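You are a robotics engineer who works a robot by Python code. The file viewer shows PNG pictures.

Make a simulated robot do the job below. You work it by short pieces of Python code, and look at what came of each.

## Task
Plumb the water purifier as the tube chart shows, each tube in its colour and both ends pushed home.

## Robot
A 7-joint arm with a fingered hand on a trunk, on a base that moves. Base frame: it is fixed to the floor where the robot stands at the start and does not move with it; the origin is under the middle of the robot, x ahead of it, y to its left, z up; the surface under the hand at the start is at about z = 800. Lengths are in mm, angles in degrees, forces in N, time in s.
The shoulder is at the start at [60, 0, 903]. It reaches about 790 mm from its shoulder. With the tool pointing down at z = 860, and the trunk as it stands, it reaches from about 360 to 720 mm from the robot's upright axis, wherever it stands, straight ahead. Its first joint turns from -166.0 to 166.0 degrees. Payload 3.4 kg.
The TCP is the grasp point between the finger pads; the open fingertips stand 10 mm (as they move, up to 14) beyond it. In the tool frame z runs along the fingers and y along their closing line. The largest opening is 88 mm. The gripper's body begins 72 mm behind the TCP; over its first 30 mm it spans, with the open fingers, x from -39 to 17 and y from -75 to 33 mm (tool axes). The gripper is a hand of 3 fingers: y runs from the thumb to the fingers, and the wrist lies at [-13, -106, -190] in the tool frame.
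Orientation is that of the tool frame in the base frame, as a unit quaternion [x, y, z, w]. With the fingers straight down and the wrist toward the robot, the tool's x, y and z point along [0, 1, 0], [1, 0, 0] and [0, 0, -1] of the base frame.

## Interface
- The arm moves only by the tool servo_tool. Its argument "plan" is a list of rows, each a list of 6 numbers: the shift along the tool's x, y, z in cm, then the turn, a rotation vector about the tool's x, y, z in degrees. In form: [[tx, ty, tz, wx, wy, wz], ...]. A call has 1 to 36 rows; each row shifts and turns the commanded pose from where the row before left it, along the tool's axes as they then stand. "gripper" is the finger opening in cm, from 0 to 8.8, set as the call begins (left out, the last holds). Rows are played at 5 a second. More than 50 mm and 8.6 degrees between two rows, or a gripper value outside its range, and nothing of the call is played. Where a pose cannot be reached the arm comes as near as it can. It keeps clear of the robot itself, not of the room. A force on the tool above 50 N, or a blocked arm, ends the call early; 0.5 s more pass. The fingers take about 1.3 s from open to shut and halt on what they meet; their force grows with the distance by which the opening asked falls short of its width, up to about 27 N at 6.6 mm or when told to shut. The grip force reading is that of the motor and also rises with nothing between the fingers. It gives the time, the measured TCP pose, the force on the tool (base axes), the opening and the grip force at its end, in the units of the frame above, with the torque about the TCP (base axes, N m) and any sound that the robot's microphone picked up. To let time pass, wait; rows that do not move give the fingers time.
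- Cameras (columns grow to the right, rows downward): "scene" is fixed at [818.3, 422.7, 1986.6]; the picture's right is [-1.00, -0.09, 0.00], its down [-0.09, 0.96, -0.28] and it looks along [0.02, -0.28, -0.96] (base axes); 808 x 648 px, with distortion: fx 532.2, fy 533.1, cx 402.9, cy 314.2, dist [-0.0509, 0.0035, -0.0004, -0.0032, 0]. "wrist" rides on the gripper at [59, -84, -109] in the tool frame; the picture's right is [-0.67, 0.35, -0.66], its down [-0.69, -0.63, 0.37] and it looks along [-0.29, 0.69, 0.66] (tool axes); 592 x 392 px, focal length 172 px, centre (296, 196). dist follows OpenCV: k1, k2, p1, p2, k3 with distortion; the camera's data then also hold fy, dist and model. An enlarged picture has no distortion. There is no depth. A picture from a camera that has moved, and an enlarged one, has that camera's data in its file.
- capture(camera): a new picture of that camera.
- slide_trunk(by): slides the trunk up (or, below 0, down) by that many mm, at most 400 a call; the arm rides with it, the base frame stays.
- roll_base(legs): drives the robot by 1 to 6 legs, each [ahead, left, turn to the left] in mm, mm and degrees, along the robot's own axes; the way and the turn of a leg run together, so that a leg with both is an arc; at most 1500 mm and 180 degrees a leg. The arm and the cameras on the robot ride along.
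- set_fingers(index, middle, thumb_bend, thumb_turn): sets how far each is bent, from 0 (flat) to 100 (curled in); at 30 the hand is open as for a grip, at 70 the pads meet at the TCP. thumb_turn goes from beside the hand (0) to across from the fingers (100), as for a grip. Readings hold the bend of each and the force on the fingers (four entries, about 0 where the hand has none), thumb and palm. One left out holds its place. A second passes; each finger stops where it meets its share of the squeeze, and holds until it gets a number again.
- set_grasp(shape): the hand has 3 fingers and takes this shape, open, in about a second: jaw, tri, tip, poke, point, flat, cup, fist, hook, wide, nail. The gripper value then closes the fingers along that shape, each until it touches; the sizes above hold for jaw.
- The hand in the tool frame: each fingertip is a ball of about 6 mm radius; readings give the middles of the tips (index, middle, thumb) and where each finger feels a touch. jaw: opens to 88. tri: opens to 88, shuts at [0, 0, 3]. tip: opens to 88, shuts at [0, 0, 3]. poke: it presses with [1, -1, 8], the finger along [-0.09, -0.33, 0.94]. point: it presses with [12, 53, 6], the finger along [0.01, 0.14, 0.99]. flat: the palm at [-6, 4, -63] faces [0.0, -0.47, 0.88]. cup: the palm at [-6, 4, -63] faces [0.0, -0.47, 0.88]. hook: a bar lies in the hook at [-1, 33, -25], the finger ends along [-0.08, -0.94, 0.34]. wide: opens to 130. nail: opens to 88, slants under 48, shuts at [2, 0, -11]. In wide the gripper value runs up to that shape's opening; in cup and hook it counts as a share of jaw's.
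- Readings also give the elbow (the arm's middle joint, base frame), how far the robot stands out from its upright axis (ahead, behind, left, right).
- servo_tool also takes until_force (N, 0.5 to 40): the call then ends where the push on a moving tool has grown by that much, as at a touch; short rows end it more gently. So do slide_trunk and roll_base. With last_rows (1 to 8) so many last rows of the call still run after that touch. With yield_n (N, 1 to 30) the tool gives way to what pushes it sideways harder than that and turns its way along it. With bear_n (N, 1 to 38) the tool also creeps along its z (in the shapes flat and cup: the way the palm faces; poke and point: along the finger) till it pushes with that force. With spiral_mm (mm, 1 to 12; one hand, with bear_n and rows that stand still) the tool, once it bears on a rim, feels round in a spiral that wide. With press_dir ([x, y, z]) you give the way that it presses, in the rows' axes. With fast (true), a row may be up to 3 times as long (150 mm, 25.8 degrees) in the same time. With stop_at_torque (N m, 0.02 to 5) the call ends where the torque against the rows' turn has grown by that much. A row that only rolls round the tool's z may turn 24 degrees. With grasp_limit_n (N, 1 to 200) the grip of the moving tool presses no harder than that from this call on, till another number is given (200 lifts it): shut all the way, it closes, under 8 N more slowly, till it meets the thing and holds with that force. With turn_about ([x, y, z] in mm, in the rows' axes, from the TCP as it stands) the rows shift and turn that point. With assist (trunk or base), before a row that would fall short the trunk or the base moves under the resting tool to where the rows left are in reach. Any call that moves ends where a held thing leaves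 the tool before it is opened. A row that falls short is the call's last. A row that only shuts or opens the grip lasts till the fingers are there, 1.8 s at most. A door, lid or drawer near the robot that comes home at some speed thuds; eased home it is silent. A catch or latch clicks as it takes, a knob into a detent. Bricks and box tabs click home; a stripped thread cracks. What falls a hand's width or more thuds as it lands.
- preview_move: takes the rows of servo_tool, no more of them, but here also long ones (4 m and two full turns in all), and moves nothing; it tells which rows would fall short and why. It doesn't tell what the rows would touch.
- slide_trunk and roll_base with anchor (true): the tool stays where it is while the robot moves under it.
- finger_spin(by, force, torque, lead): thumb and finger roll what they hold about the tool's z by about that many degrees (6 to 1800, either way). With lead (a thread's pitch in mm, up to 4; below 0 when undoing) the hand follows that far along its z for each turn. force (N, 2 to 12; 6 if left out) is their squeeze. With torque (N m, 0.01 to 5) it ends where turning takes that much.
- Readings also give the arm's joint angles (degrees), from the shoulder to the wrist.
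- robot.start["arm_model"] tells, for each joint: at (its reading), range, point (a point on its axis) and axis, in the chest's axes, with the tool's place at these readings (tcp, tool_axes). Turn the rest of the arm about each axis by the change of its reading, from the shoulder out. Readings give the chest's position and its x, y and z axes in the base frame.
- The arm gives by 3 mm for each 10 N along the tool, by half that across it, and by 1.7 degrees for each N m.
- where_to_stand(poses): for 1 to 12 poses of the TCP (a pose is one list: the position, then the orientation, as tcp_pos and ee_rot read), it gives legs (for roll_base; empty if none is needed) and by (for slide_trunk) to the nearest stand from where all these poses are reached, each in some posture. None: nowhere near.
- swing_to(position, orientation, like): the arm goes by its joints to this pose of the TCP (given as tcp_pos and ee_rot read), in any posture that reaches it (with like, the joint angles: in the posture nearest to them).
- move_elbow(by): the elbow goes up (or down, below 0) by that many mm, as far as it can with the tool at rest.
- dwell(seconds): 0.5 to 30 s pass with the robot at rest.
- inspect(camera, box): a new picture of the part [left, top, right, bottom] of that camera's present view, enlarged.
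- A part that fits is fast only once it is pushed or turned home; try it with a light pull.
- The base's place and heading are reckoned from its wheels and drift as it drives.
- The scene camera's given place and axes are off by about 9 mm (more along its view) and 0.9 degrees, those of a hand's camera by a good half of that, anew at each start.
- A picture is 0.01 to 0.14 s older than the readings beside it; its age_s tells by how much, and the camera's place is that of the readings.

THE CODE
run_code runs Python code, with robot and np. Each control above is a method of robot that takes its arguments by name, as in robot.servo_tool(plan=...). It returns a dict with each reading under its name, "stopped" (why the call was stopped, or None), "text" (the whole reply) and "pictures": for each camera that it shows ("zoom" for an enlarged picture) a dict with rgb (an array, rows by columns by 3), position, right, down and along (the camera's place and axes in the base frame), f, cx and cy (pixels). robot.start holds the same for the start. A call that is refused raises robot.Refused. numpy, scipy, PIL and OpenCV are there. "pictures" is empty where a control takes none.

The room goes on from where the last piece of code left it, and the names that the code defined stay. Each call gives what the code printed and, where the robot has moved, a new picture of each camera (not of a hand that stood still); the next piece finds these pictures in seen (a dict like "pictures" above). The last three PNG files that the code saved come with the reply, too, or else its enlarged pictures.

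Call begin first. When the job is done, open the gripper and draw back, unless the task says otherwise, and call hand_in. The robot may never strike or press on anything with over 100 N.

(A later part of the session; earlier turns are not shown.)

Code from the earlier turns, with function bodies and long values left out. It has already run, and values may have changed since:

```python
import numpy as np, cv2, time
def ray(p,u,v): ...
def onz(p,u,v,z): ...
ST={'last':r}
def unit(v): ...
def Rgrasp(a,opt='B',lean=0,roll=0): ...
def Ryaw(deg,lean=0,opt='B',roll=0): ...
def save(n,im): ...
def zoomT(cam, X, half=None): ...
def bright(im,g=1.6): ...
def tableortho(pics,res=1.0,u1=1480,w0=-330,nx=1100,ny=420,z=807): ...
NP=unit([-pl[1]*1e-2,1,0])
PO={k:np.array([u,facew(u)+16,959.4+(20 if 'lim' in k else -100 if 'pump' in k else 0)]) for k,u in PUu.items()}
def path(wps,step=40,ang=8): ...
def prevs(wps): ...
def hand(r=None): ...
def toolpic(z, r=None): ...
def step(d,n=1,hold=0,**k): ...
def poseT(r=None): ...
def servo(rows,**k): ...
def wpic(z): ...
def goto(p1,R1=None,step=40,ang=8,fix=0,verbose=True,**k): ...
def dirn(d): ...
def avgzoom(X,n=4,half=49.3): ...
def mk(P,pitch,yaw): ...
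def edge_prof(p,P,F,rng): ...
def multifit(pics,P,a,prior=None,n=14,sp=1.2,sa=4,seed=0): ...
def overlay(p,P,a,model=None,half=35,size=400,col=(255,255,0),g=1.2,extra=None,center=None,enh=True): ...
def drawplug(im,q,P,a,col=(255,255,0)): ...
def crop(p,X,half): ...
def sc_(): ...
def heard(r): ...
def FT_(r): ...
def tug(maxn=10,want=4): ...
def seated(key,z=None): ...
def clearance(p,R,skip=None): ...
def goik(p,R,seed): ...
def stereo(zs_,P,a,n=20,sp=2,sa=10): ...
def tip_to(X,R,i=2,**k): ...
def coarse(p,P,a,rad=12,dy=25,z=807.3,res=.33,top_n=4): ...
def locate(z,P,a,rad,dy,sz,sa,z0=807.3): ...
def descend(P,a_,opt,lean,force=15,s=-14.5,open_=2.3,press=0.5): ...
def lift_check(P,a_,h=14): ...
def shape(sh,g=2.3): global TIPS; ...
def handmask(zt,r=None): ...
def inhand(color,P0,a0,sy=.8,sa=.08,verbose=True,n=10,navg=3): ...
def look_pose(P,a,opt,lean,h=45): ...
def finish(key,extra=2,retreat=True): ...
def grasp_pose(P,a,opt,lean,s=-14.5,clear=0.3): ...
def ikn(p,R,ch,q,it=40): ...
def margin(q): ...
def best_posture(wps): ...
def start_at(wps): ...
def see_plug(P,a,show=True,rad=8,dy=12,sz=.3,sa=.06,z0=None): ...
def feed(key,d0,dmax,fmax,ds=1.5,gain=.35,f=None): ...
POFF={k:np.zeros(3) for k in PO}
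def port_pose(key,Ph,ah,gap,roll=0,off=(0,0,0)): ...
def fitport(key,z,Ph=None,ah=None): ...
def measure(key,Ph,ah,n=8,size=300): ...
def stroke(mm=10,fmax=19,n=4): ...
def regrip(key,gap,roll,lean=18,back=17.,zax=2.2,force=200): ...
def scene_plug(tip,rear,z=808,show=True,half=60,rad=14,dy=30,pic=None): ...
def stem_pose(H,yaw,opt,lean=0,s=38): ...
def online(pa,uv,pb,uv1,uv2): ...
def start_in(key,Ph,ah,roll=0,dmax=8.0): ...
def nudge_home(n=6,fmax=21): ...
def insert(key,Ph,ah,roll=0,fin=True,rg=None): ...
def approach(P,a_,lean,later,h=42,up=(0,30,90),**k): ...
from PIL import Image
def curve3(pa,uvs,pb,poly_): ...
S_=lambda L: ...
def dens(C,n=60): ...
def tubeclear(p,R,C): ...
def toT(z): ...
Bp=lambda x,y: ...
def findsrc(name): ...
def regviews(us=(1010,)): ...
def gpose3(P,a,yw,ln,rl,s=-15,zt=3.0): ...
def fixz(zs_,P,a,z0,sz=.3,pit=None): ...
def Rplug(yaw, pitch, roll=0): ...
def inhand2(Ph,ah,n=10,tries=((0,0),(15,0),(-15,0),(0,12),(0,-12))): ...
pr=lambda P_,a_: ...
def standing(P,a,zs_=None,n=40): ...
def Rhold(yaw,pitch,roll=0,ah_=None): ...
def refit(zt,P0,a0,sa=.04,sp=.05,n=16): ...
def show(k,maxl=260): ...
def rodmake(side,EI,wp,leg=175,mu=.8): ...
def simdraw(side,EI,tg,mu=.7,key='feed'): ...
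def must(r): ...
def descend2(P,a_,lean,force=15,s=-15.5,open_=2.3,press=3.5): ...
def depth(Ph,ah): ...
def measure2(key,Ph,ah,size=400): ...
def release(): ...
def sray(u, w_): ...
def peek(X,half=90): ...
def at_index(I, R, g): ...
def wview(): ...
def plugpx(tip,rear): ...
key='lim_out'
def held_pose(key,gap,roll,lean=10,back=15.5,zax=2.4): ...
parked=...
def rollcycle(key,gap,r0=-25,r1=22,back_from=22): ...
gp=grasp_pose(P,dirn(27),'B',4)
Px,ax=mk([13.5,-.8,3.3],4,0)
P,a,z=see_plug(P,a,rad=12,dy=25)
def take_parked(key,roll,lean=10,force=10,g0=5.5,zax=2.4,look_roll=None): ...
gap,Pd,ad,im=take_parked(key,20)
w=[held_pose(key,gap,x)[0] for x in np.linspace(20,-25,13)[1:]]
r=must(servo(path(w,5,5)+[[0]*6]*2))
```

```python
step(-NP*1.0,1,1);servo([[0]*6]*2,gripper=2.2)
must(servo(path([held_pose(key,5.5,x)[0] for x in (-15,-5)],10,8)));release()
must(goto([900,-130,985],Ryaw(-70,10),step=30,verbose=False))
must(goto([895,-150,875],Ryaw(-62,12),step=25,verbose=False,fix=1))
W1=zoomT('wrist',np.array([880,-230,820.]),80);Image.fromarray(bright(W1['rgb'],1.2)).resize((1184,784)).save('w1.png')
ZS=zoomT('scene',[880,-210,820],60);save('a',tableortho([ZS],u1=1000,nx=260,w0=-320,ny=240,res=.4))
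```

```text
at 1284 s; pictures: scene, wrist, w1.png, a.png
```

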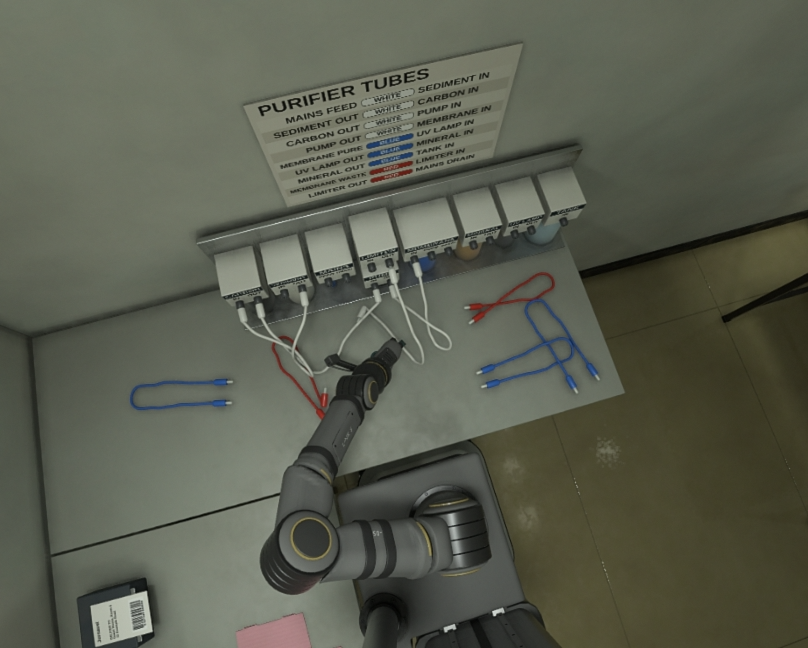

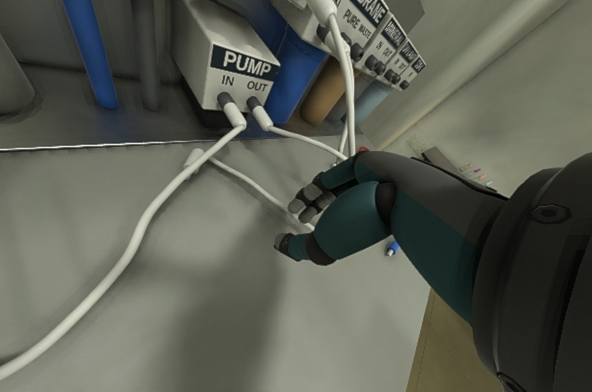

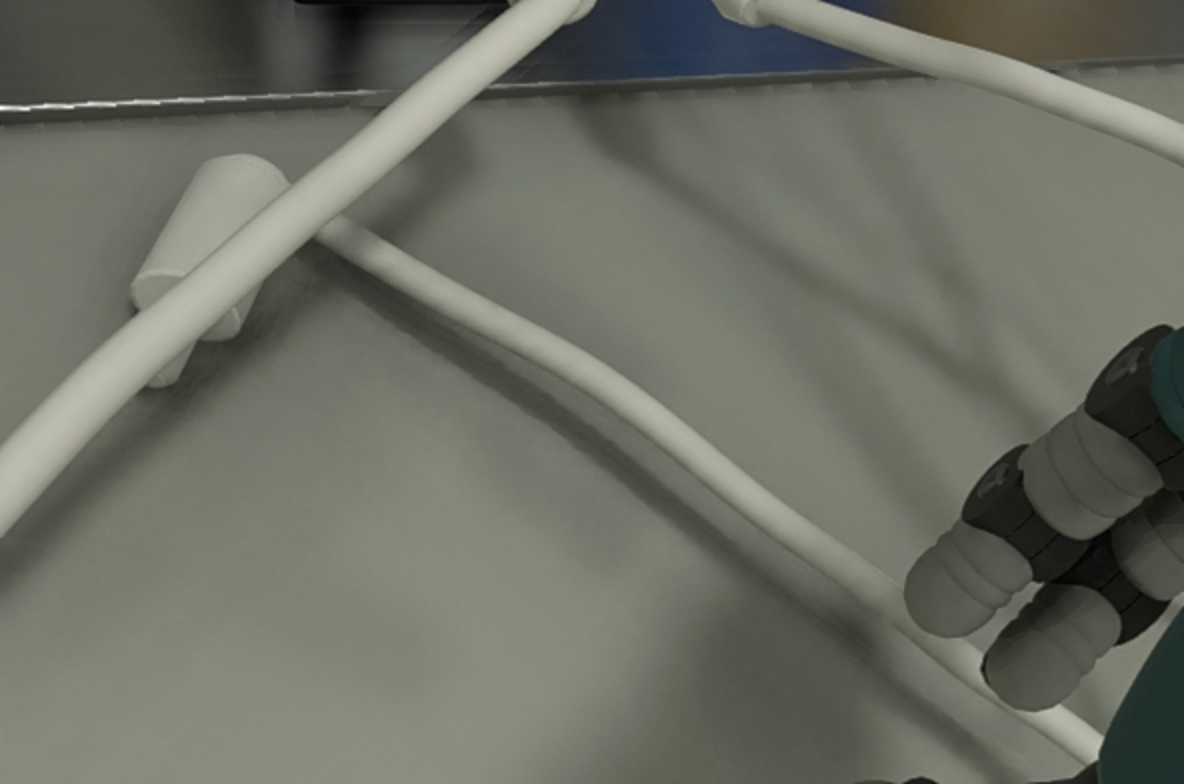

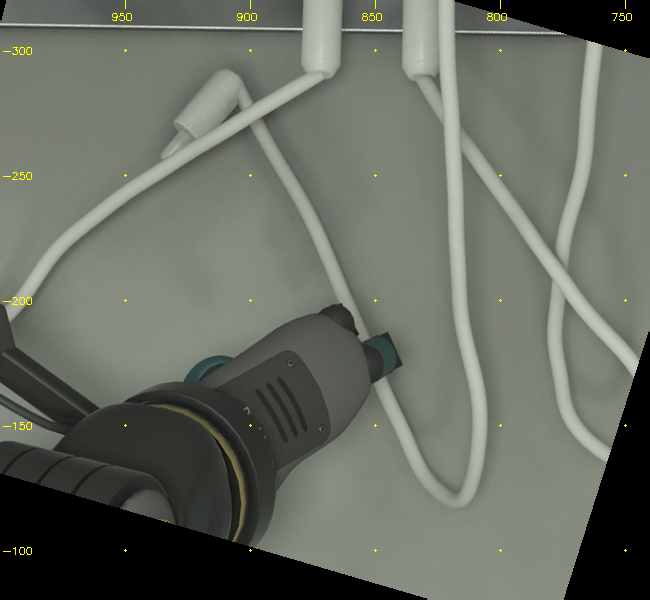

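```python
LEG=curve3(W1,[(340/2,232/2),(470/2,310/2),(600/2,378/2),(740/2,495/2),(880/2,595/2)],ZS,[sray(*q) for q in ((904,-286),(895,-268),(875,-232),(862,-200),(852,-180))]);print(LEG.round(1))
H=np.array([906,-289,808.])
D=dens(LEG,100);i=np.argmin(np.abs(np.linalg.norm(D-H,axis=1)-57));G=D[i];t_=unit(D[max(i-15,0)]-D[min(i+15,99)]);print(G,t_)
R=Rgrasp(unit([t_[0],t_[1],0]),'B',14);pg=G-R@[-2,-.8,2.2];print(clearance(pg,R),prevs([(pg+[0,0,20],R),(pg,R),(pg+[10,70,0],R)]))
must(goto(pg+[0,12,30],R,verbose=False,gripper=1.9));must(goto(pg+[0,0,12],R,verbose=False,step=8));must(goto(pg,R,step=4,verbose=False,fix=1))
r=servo([[0]*6]*3,gripper=0,grasp_limit_n=4);hand();ims=[wview()]
must(goto(pg+[8,60,0],R,step=5,verbose=False));ims.append(wview());hand()
save('a',np.hstack(ims))
```

```text
[[ 899.1 -275.4  809.5]
 [ 888.2 -253.3  813.9]
 [ 877.6 -232.   820.3]
 [ 866.  -204.8  820.3]
 [ 854.3 -179.   822.9]]
[ 880.8  -238.46  818.33] [ 0.42 -0.89 -0.19]
[(9.8, 'pump_in', 2), (12.7, 'pump_in', 4), (18.5, 'table', 1)] every row is in reach
w 0.0 ff 4.2 [0.0, 0.0, 0.1, 0.0, 0.0, 0.0] tips [[5.9, 3.0, 4.0], [-8.5, 4.8, 4.6], [-0.4, -11.0, 4.1]] touch None F [ 0.38 -0.68  0.1 ] stop None []
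w 0.0 ff 3.8 [0.1, 0.1, 0.0, 0.0, 0.0, 0.0] tips [[6.3, 1.9, 4.0], [-8.5, 4.8, 4.6], [-0.4, -11.0, 4.1]] touch None F [-0.28  0.11 -0.1 ] stop None []
at 1293 s; pictures: scene, wrist, a.png
```

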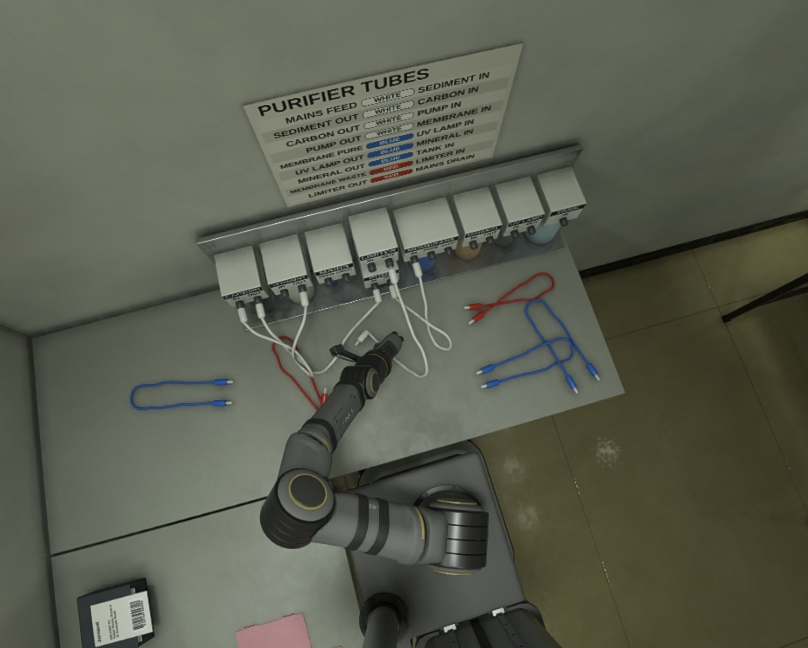

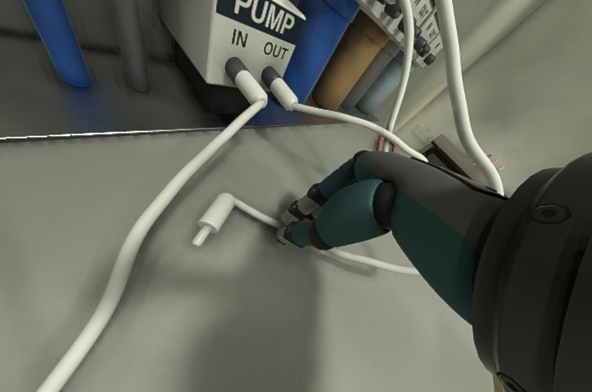

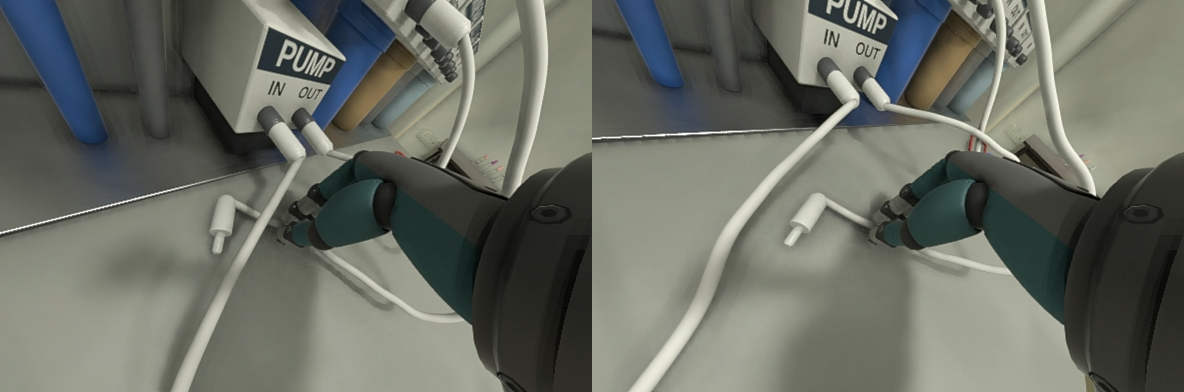

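```python
p,R=poseT();print(p);ims=[]
must(goto(p+[-3,22,25],R,step=5,verbose=False));ims.append(wview())
must(goto(p+[-3,22,58],R,step=5,verbose=False));ST['last']=robot.dwell(seconds=1.5);ims.append(wview());hand()
save('a',np.hstack(ims))
```

```text
[ 887.67 -180.49  820.61]
w 0.0 ff 4.1 [0.0, 0.0, 0.1, 0.0, 0.0, 0.1] tips [[5.1, -3.8, 1.1], [-9.6, 3.9, 4.8], [0.6, -6.6, 3.2]] touch None F [-0.52  0.31 -0.4 ] stop None []
at 1302 s; pictures: scene, wrist, a.png
```

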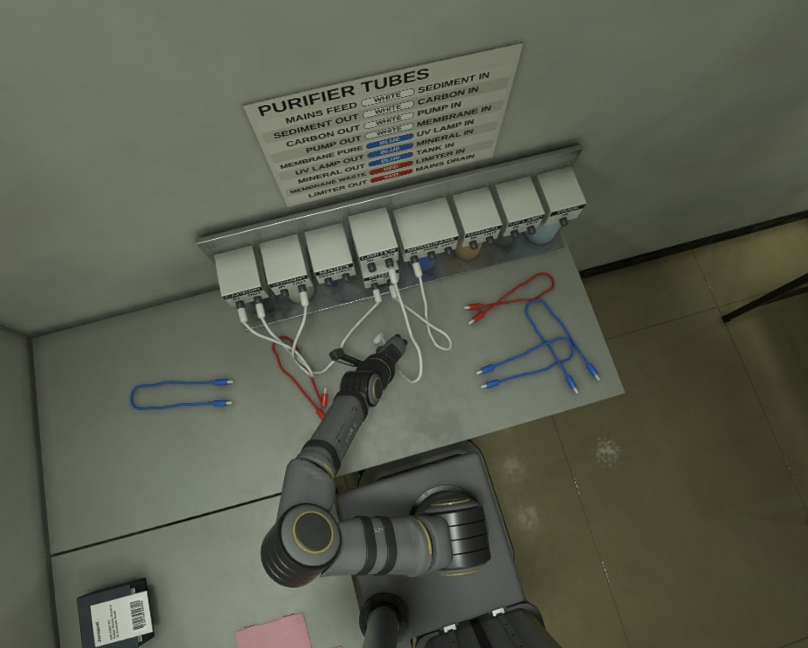

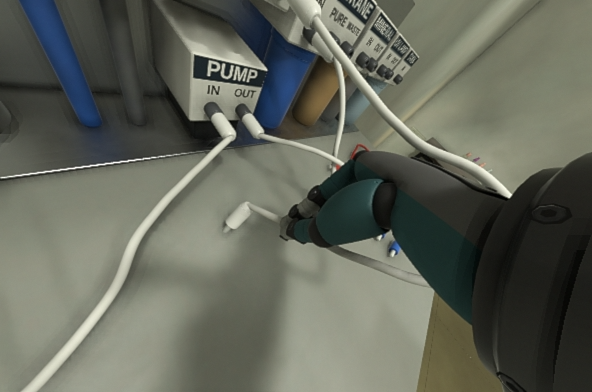

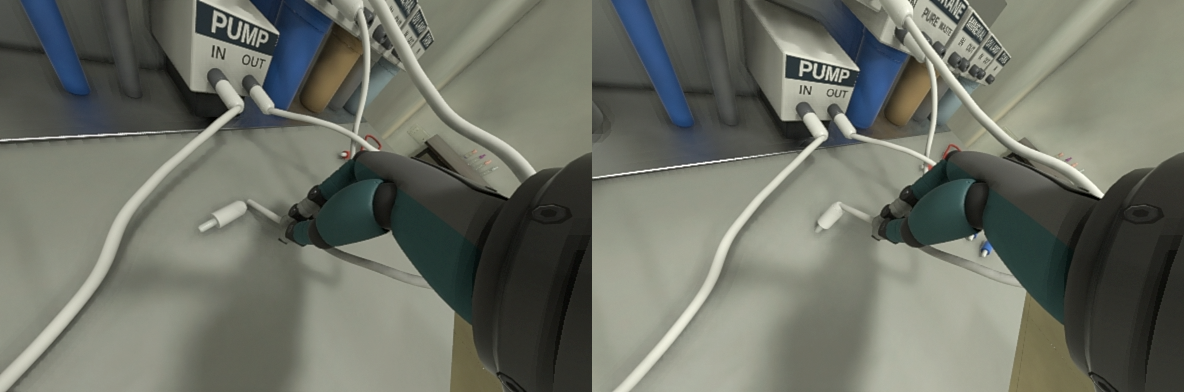

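```python
c=wpic(robot.capture(camera='wrist')['pictures']['wrist']);T_=onz(c,226,233,802);o,d=ray(c,247,204)
b=d@(T_-o);disc=b*b-((T_-o)@(T_-o)-45**2);print(T_,[o+d*(b+s_*np.sqrt(max(disc,0))) for s_ in(-1,1)]);p,R=poseT();print(p)
ims=[]
must(goto(p+[0,-8,20],R,step=4,verbose=False));ST['last']=robot.dwell(seconds=1.5);ims.append(wview())
zs=zoomT('scene',p+[25,-50,-30],30);zw=zoomT('wrist',p+[25,-50,-30],60)
save('a',np.hstack([bright(zw['rgb'],1.2),cv2.resize(bright(zs['rgb'],1.2),(489,392))]))
```

```text
[ 908.91 -196.89  802.  ] [array([ 891.34, -203.27,  842.93]), array([ 869.3 , -218.24,  802.61])]
[ 884.83 -158.45  878.31]
at 1309 s; pictures: scene, wrist, a.png
```

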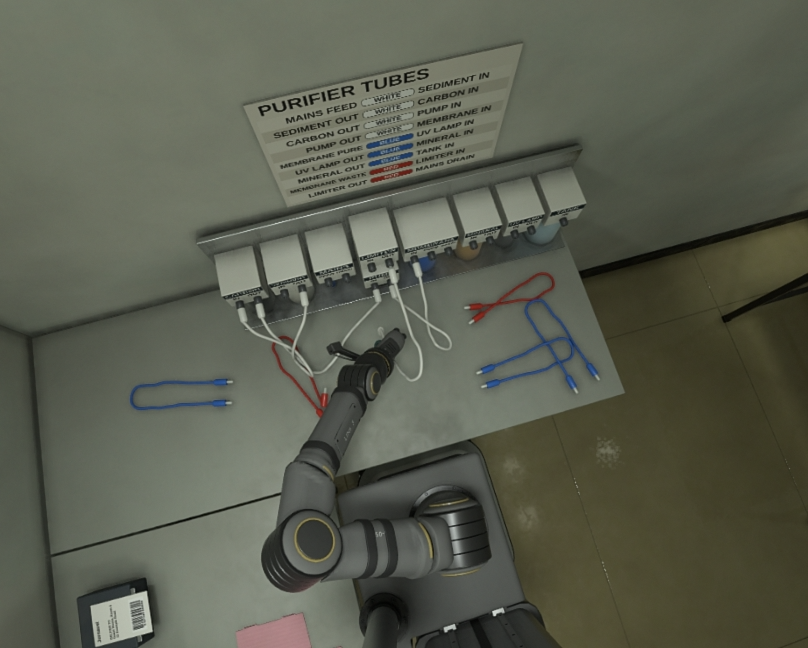

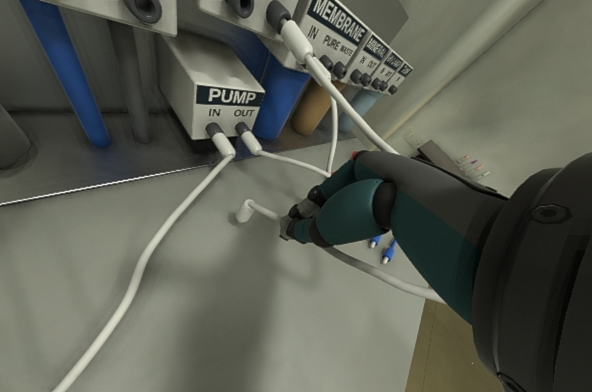

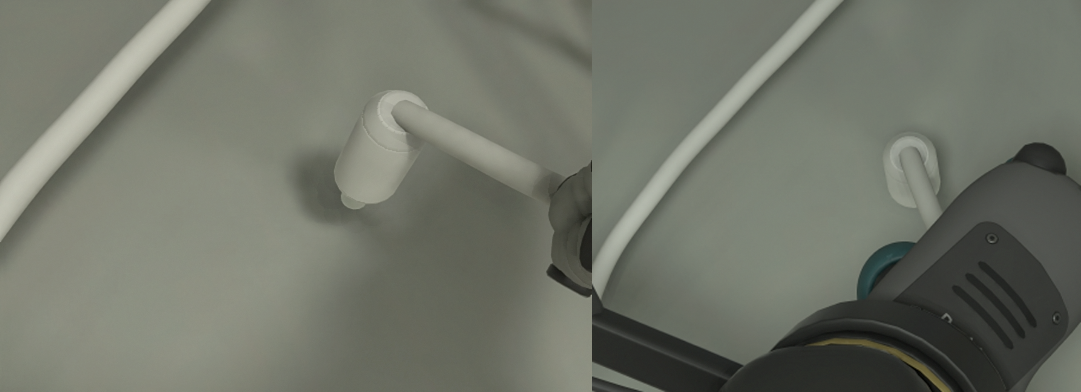

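```python
p,R=poseT();p1=p+[12,-14,0];must(goto(p1,R,step=4,verbose=False));ST['last']=robot.dwell(seconds=1.0)
wps=[(p1+[0,0,-12],R),(p1+dirn(103)*6+[0,0,-17],R)]
for th,dz in ((18,-22),(32,-29),(46,-39),(60,-51),(72,-63),(84,-74)):wps.append((p1+dirn(103)*(3+45*np.sin(np.radians(th)))+[0,0,dz],R))
must(servo(path(wps,step=4)));print(poseT()[0]);save('a',peek(poseT()[0]+[25,-60,-10]))
```

```text
[ 886.26 -134.53  824.5 ]
at 1318 s; pictures: scene, wrist, a.png
```

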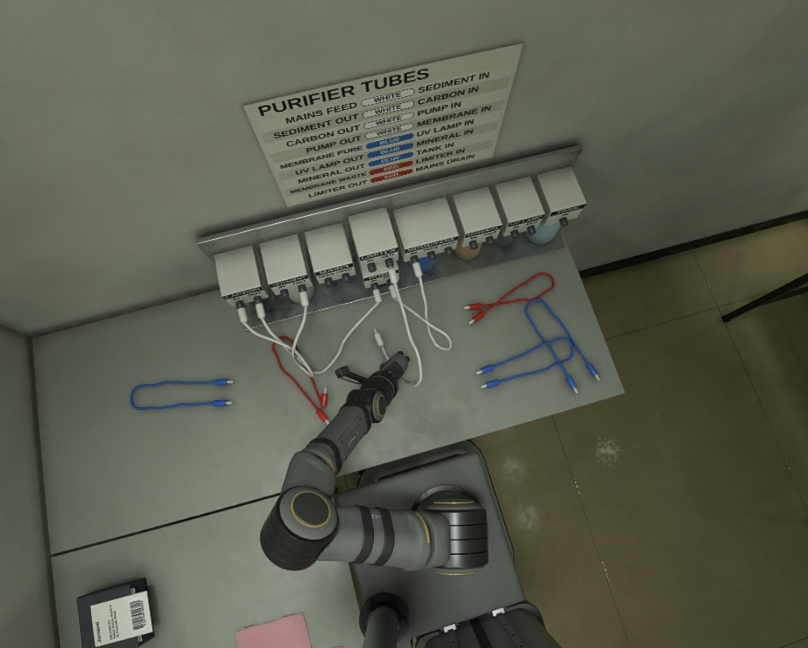

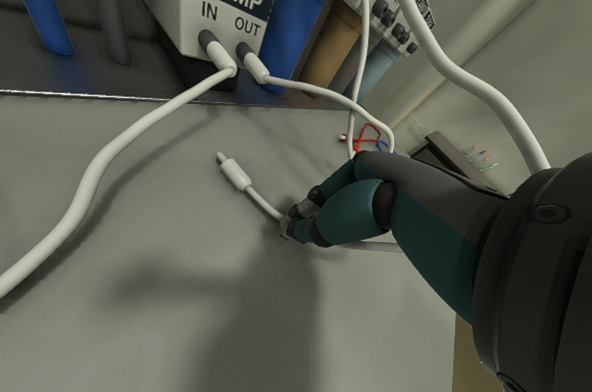

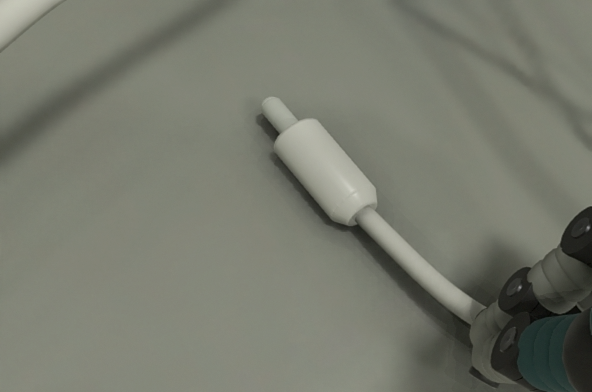

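```python
p,R=poseT();ims=[]
must(goto(p+[7,-44,-3],R,step=4,verbose=False));ims.append(wview())
servo([[0]*6]*3,gripper=1.0);ims.append(wview());servo([[0]*6]*4,gripper=2.6)
save('a',np.hstack(ims))
```

```text
at 1329 s; pictures: scene, wrist, a.png
```

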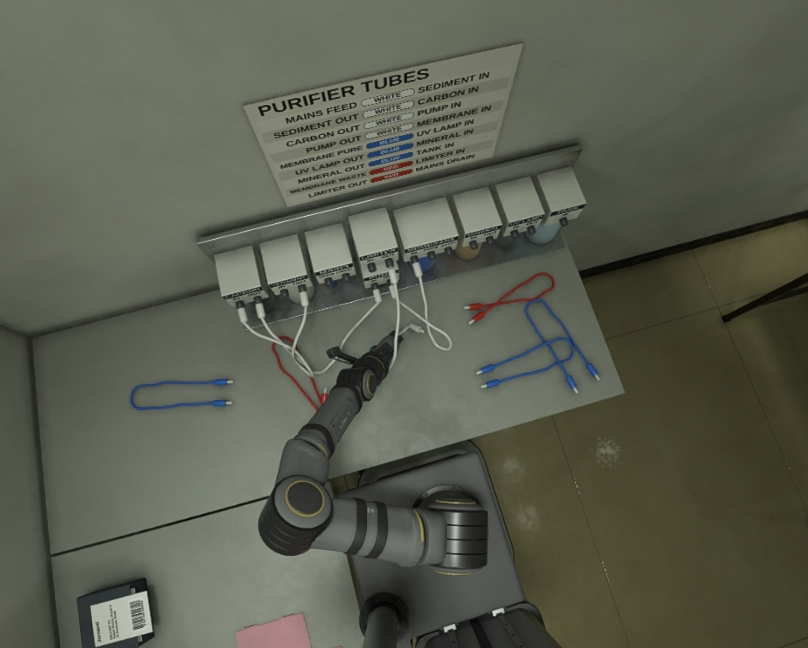

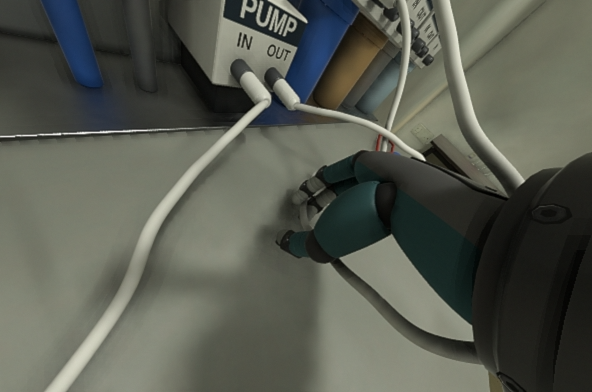

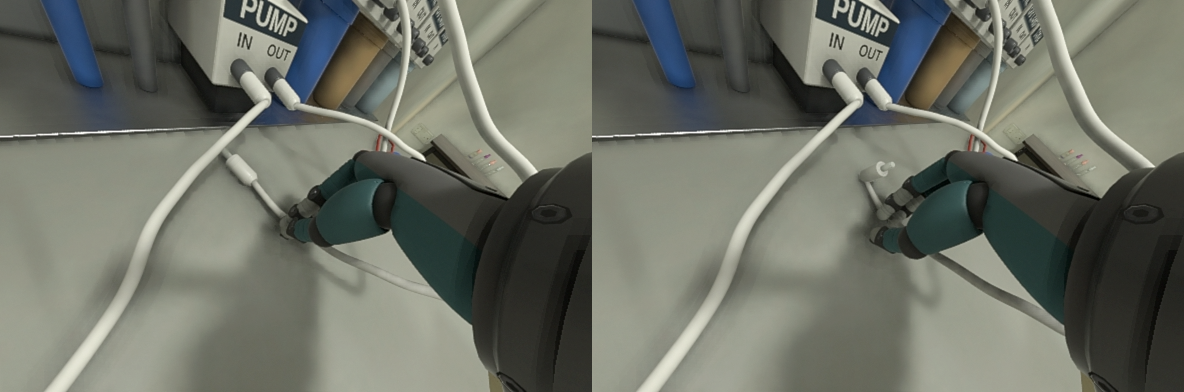

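```python
p,R=poseT();zw=zoomT('wrist',p,45);zs=zoomT('scene',p+[-20,0,0],50)
save('a',np.hstack([bright(zw['rgb'],1.5),cv2.resize(bright(zs['rgb'],1.3),(489,392))]));hand()
```

```text
w 30.7 ff 3.8 [0.1, 0.0, 0.0, 0.0, 0.1, 0.0] tips [[6.0, 28.3, 3.3], [-8.5, 16.6, 0.9], [0.5, -14.7, 2.2]] touch None F [-0.57 -0.1   0.1 ] stop None []
at 1333 s; pictures: a.png
```

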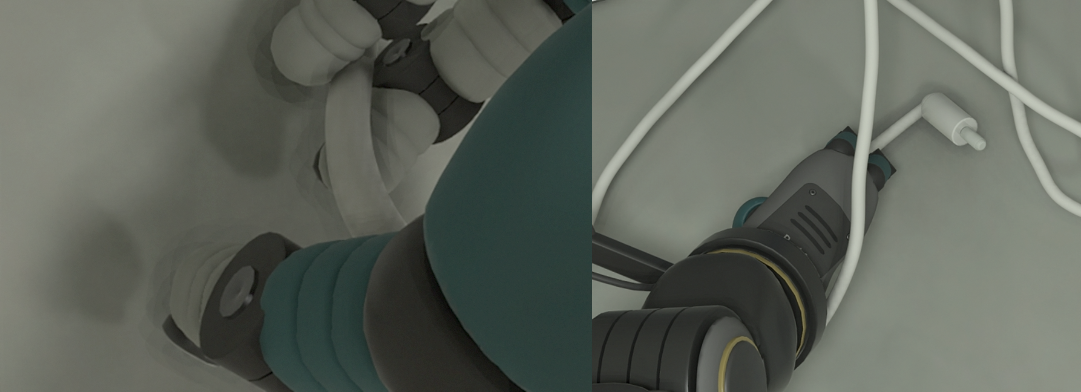

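```python
servo([[0]*6]*5,gripper=0,grasp_limit_n=3);hand();print(ST['last']['bend'])
save('a',peek(poseT()[0]+[10,-40,-10]))
```

```text
w 22.4 ff 3.5 [0.0, 0.0, 0.1, 0.0, 0.0, 0.1] tips [[5.9, 23.9, 3.5], [-8.3, 14.0, 1.5], [0.4, -11.7, 2.2]] touch None F [-0.04  0.45  0.8 ] stop None []
[54.0, 64.0, 63.0, 100.0]
at 1338 s; pictures: scene, wrist, a.png
```

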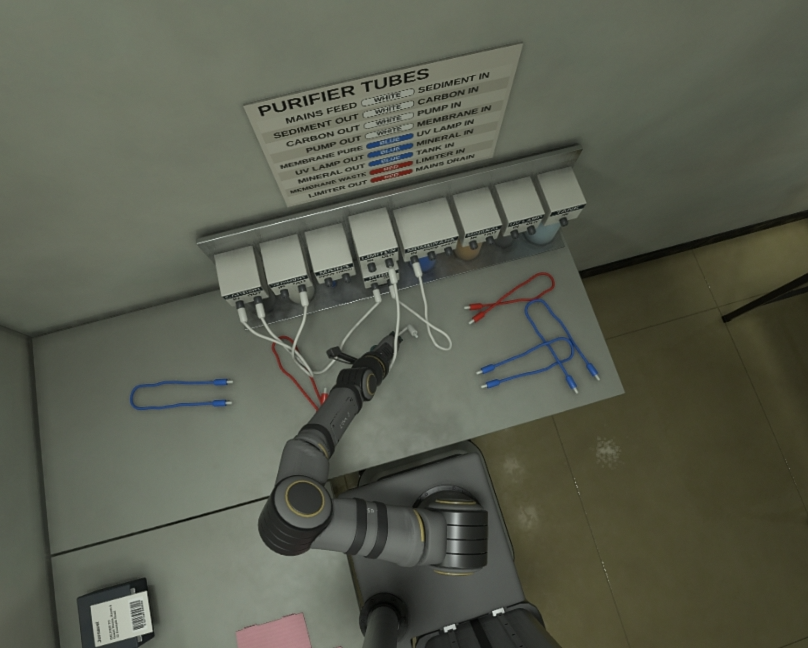

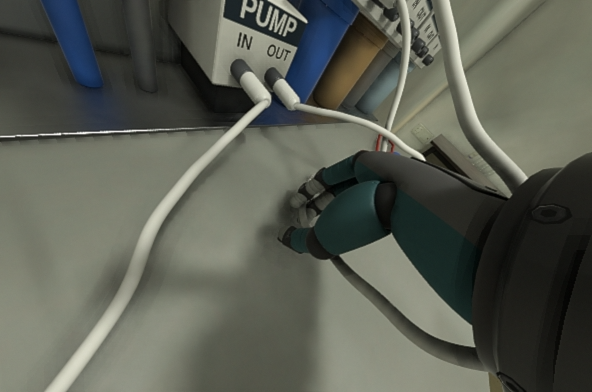

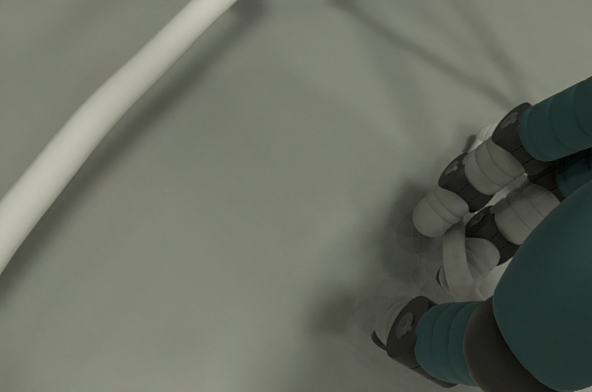

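```python
servo([[0]*6]*2,gripper=3.0,grasp_limit_n=14);hand()
r=robot.set_fingers(index=68,middle=35,thumb_bend=40);ST['last']=r;hand();print(r['bend'])
save('a',peek(poseT()[0]+[5,-25,-10]))
```

```text
w 30.3 ff 0.0 [0.0, 0.0, 0.0, 0.0, 0.0, 0.0] tips [[5.7, 20.7, 2.8], [-8.6, 21.3, 3.5], [0.2, -22.1, 3.2]] touch None F [-0.24  0.2   0.2 ] stop None []
w 33.7 ff 0.1 [0.0, 0.0, 0.0, 0.1, 0.1, 0.0] tips [[4.6, 9.0, 2.5], [-10.3, 43.6, 3.8], [-2.1, -39.5, 3.8]] touch None F [ 0.08 -0.35 -0.3 ] stop None []
[68.0, 36.0, 40.0, 100.0]
at 1345 s; pictures: scene, wrist, a.png
```

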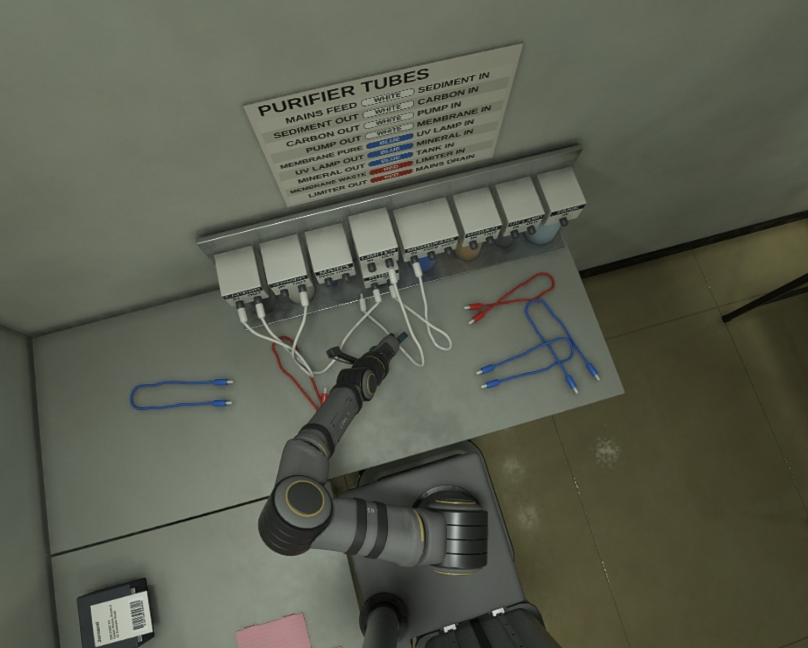

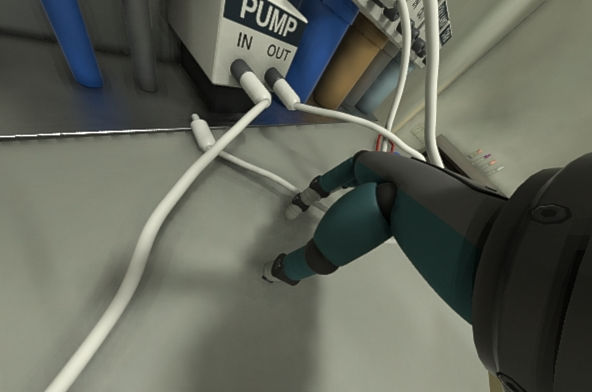

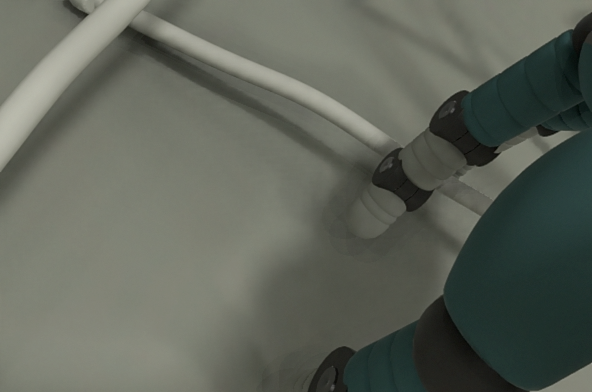

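```python
p,R=poseT();must(goto(p+[8,0,28],R,step=6,verbose=False));servo([[0]*6]*3,gripper=1.9,grasp_limit_n=5)
must(goto([900,-170,865],Ryaw(-62,14),step=15,verbose=False,fix=1))
W1=zoomT('wrist',np.array([895,-245,815.]),70);Image.fromarray(bright(W1['rgb'],1.2)).resize((1184,784)).save('w1.png')
ZS=zoomT('scene',[890,-230,820],50);save('a',tableortho([ZS],u1=1000,nx=220,w0=-330,ny=200,res=.4))
```

```text
at 1351 s; pictures: scene, wrist, w1.png, a.png
```

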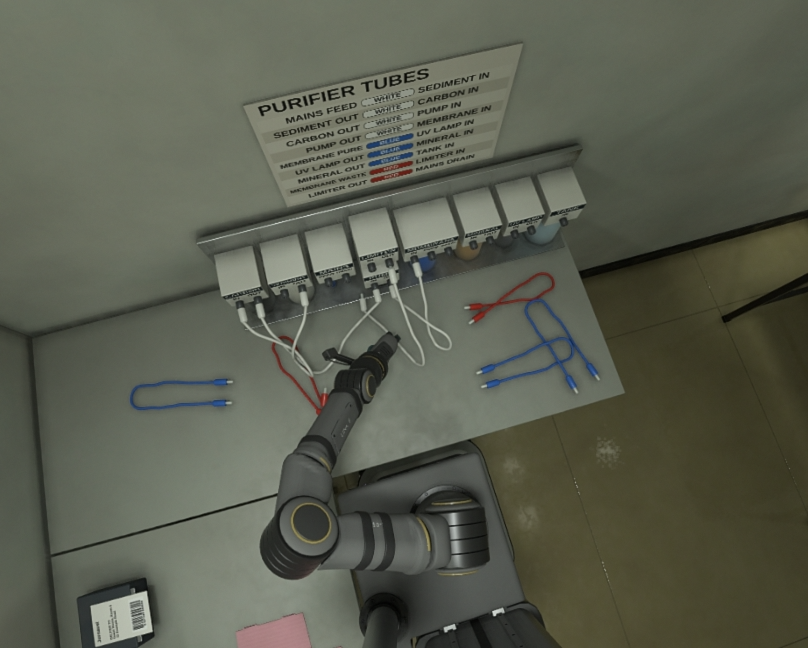

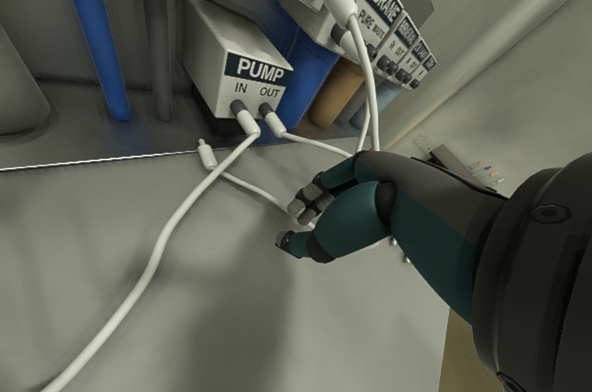

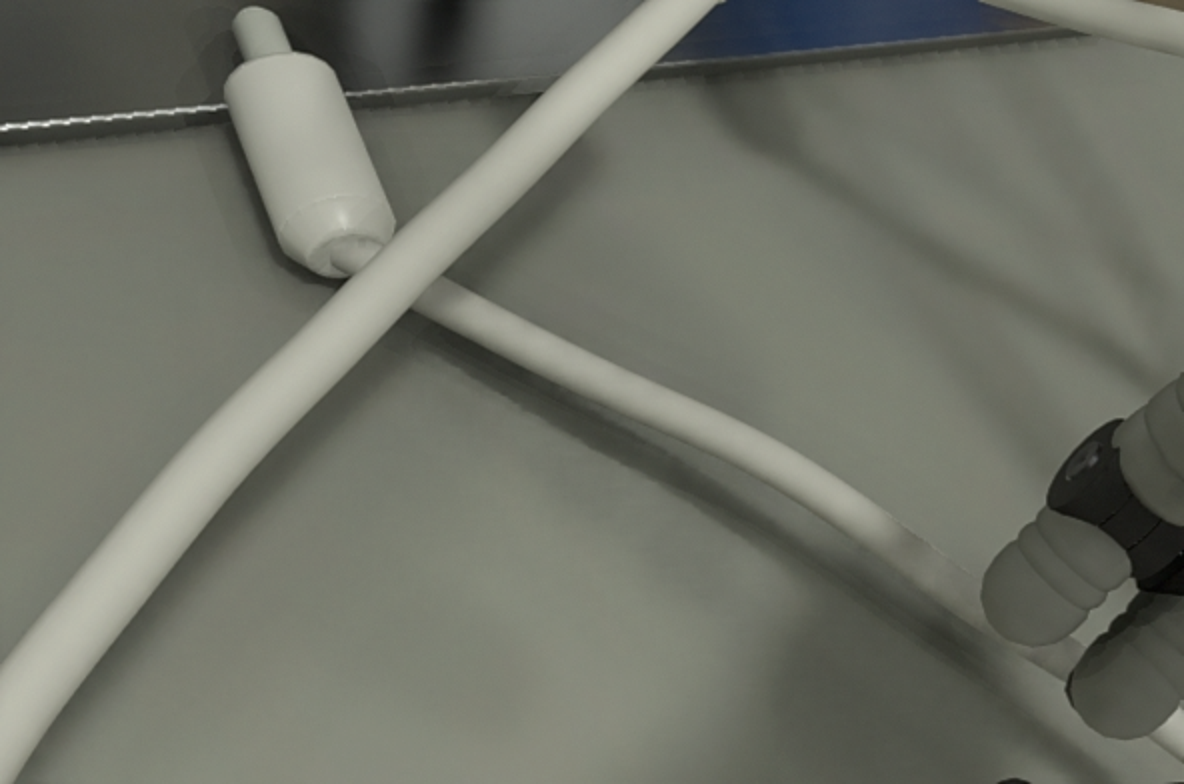

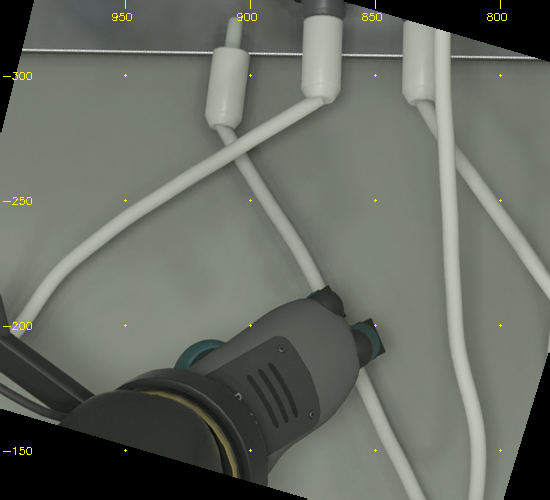

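```python
LEG=curve3(W1,[(440/2,296/2),(560/2,362/2),(700/2,428/2),(820/2,495/2),(940/2,580/2)],ZS,[sray(*q) for q in ((911,-279),(897,-256),(882,-232),(872,-215),(860,-190))]);print(LEG.round(1))
H=np.array([911,-280,808.])
D=dens(LEG,100);i=np.argmin(np.abs(np.linalg.norm(D-H,axis=1)-54));G=D[i];t_=unit(D[max(i-15,0)]-D[min(i+15,99)]);print(G,t_)
R=Rgrasp(unit([t_[0],t_[1],0]),'B',12);pg=G-R@[-2,-.8,2.8];print(clearance(pg,R))
must(goto(pg+[0,10,26],R,verbose=False));must(goto(pg+[0,0,12],R,verbose=False,step=8));must(goto(pg,R,step=4,verbose=False,fix=1))
r=servo([[0]*6]*3,gripper=0.2,grasp_limit_n=5);hand();ims=[wview()]
must(goto(pg+[11,42,1],R,step=4,verbose=False));ims.append(wview());hand()
save('a',np.hstack(ims))
```

```text
[[ 904.8 -267.5  810.9]
 [ 895.6 -251.8  813. ]
 [ 885.4 -233.8  817.9]
 [ 876.2 -217.8  820. ]
 [ 866.9 -199.9  819.9]]
[ 885.25 -233.46  817.97] [ 0.49 -0.86 -0.17]
[(9.6, 'pump_in', 2), (12.1, 'pump_in', 4), (19.1, 'table', 1)]
w 7.0 ff 4.7 [0.0, 0.0, 0.0, 0.0, 0.0, 0.0] tips [[5.2, 6.2, 1.6], [-10.0, 7.2, 2.9], [0.6, -7.8, 1.5]] touch None F [-0.2  -0.24  0.1 ] stop None []
w 7.0 ff 5.3 [0.0, 0.0, 0.0, 0.1, 0.1, 0.0] tips [[5.2, 6.2, 1.6], [-10.0, 7.2, 2.9], [0.1, -8.9, 1.7]] touch None F [ 0.06 -0.13  0.3 ] stop None []
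at 1359 s; pictures: scene, wrist, a.png
```

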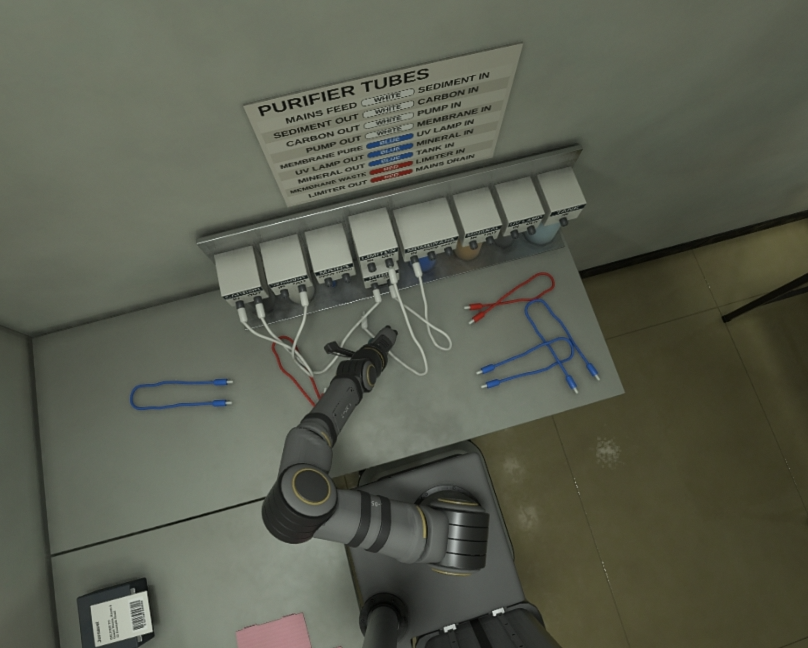

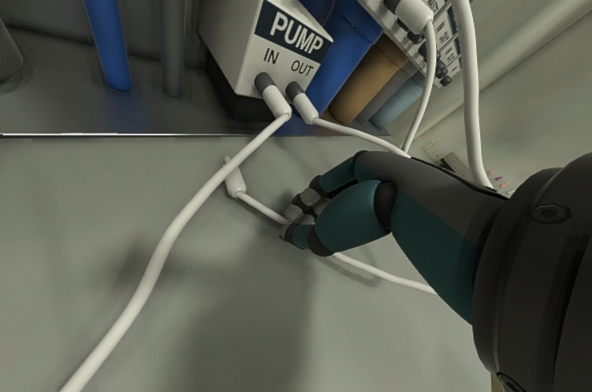

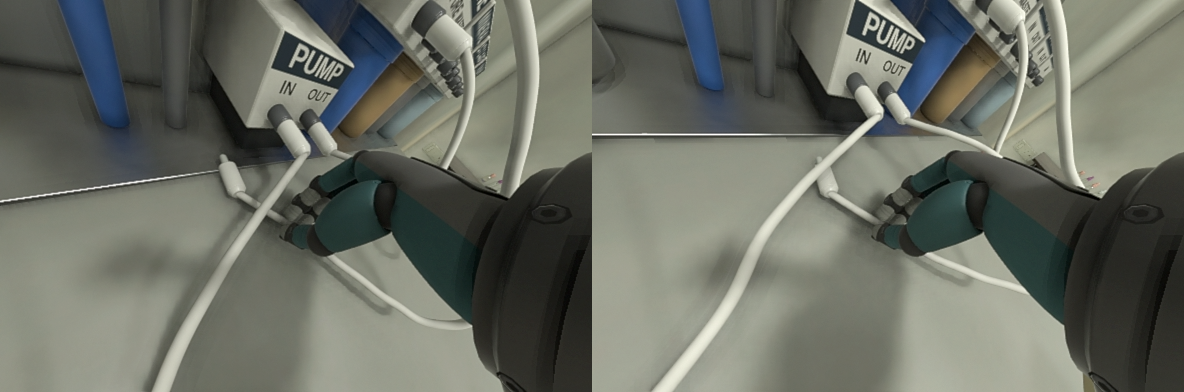

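```python
servo([[0]*6]*4,gripper=1.3);ims=[wview()];servo([[0]*6]*4,gripper=2.6);ST['last']=robot.dwell(seconds=2);ims.append(wview());save('a',np.hstack(ims))
```

```text
at 1368 s; pictures: scene, wrist, a.png
```

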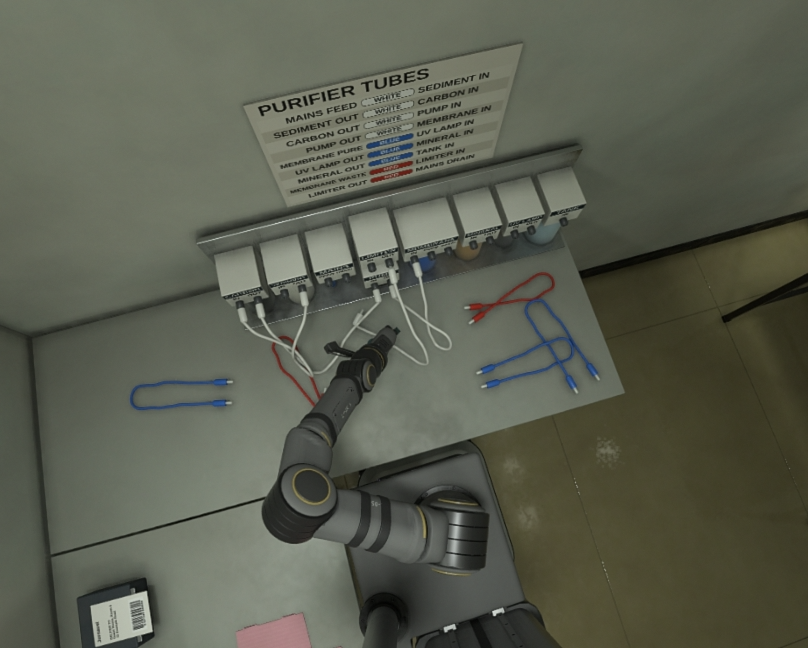

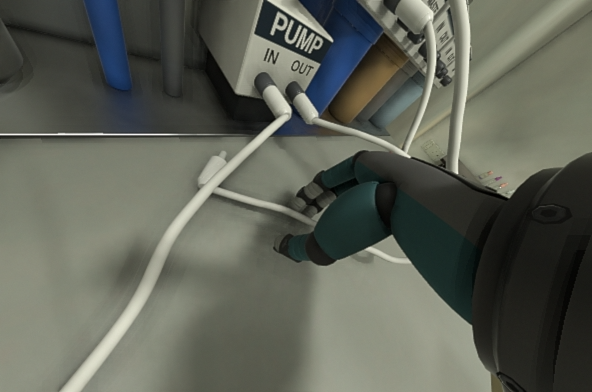

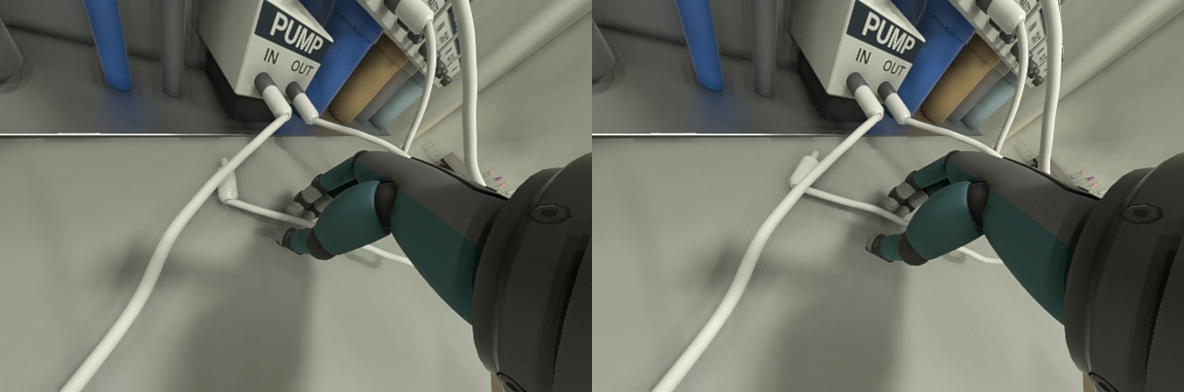

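```python
p,R=poseT();must(goto(p+R@[0,8,0],R,step=3,verbose=False,gripper=3.4));must(goto(p+R@[0,8,0]+[0,0,25],R,step=6,verbose=False))
must(goto([925,-195,850],Ryaw(-76,30),step=15,ang=5,verbose=False,fix=1))
save('a',peek([930,-265,810],70))
```

```text
at 1377 s; pictures: scene, wrist, a.png
```

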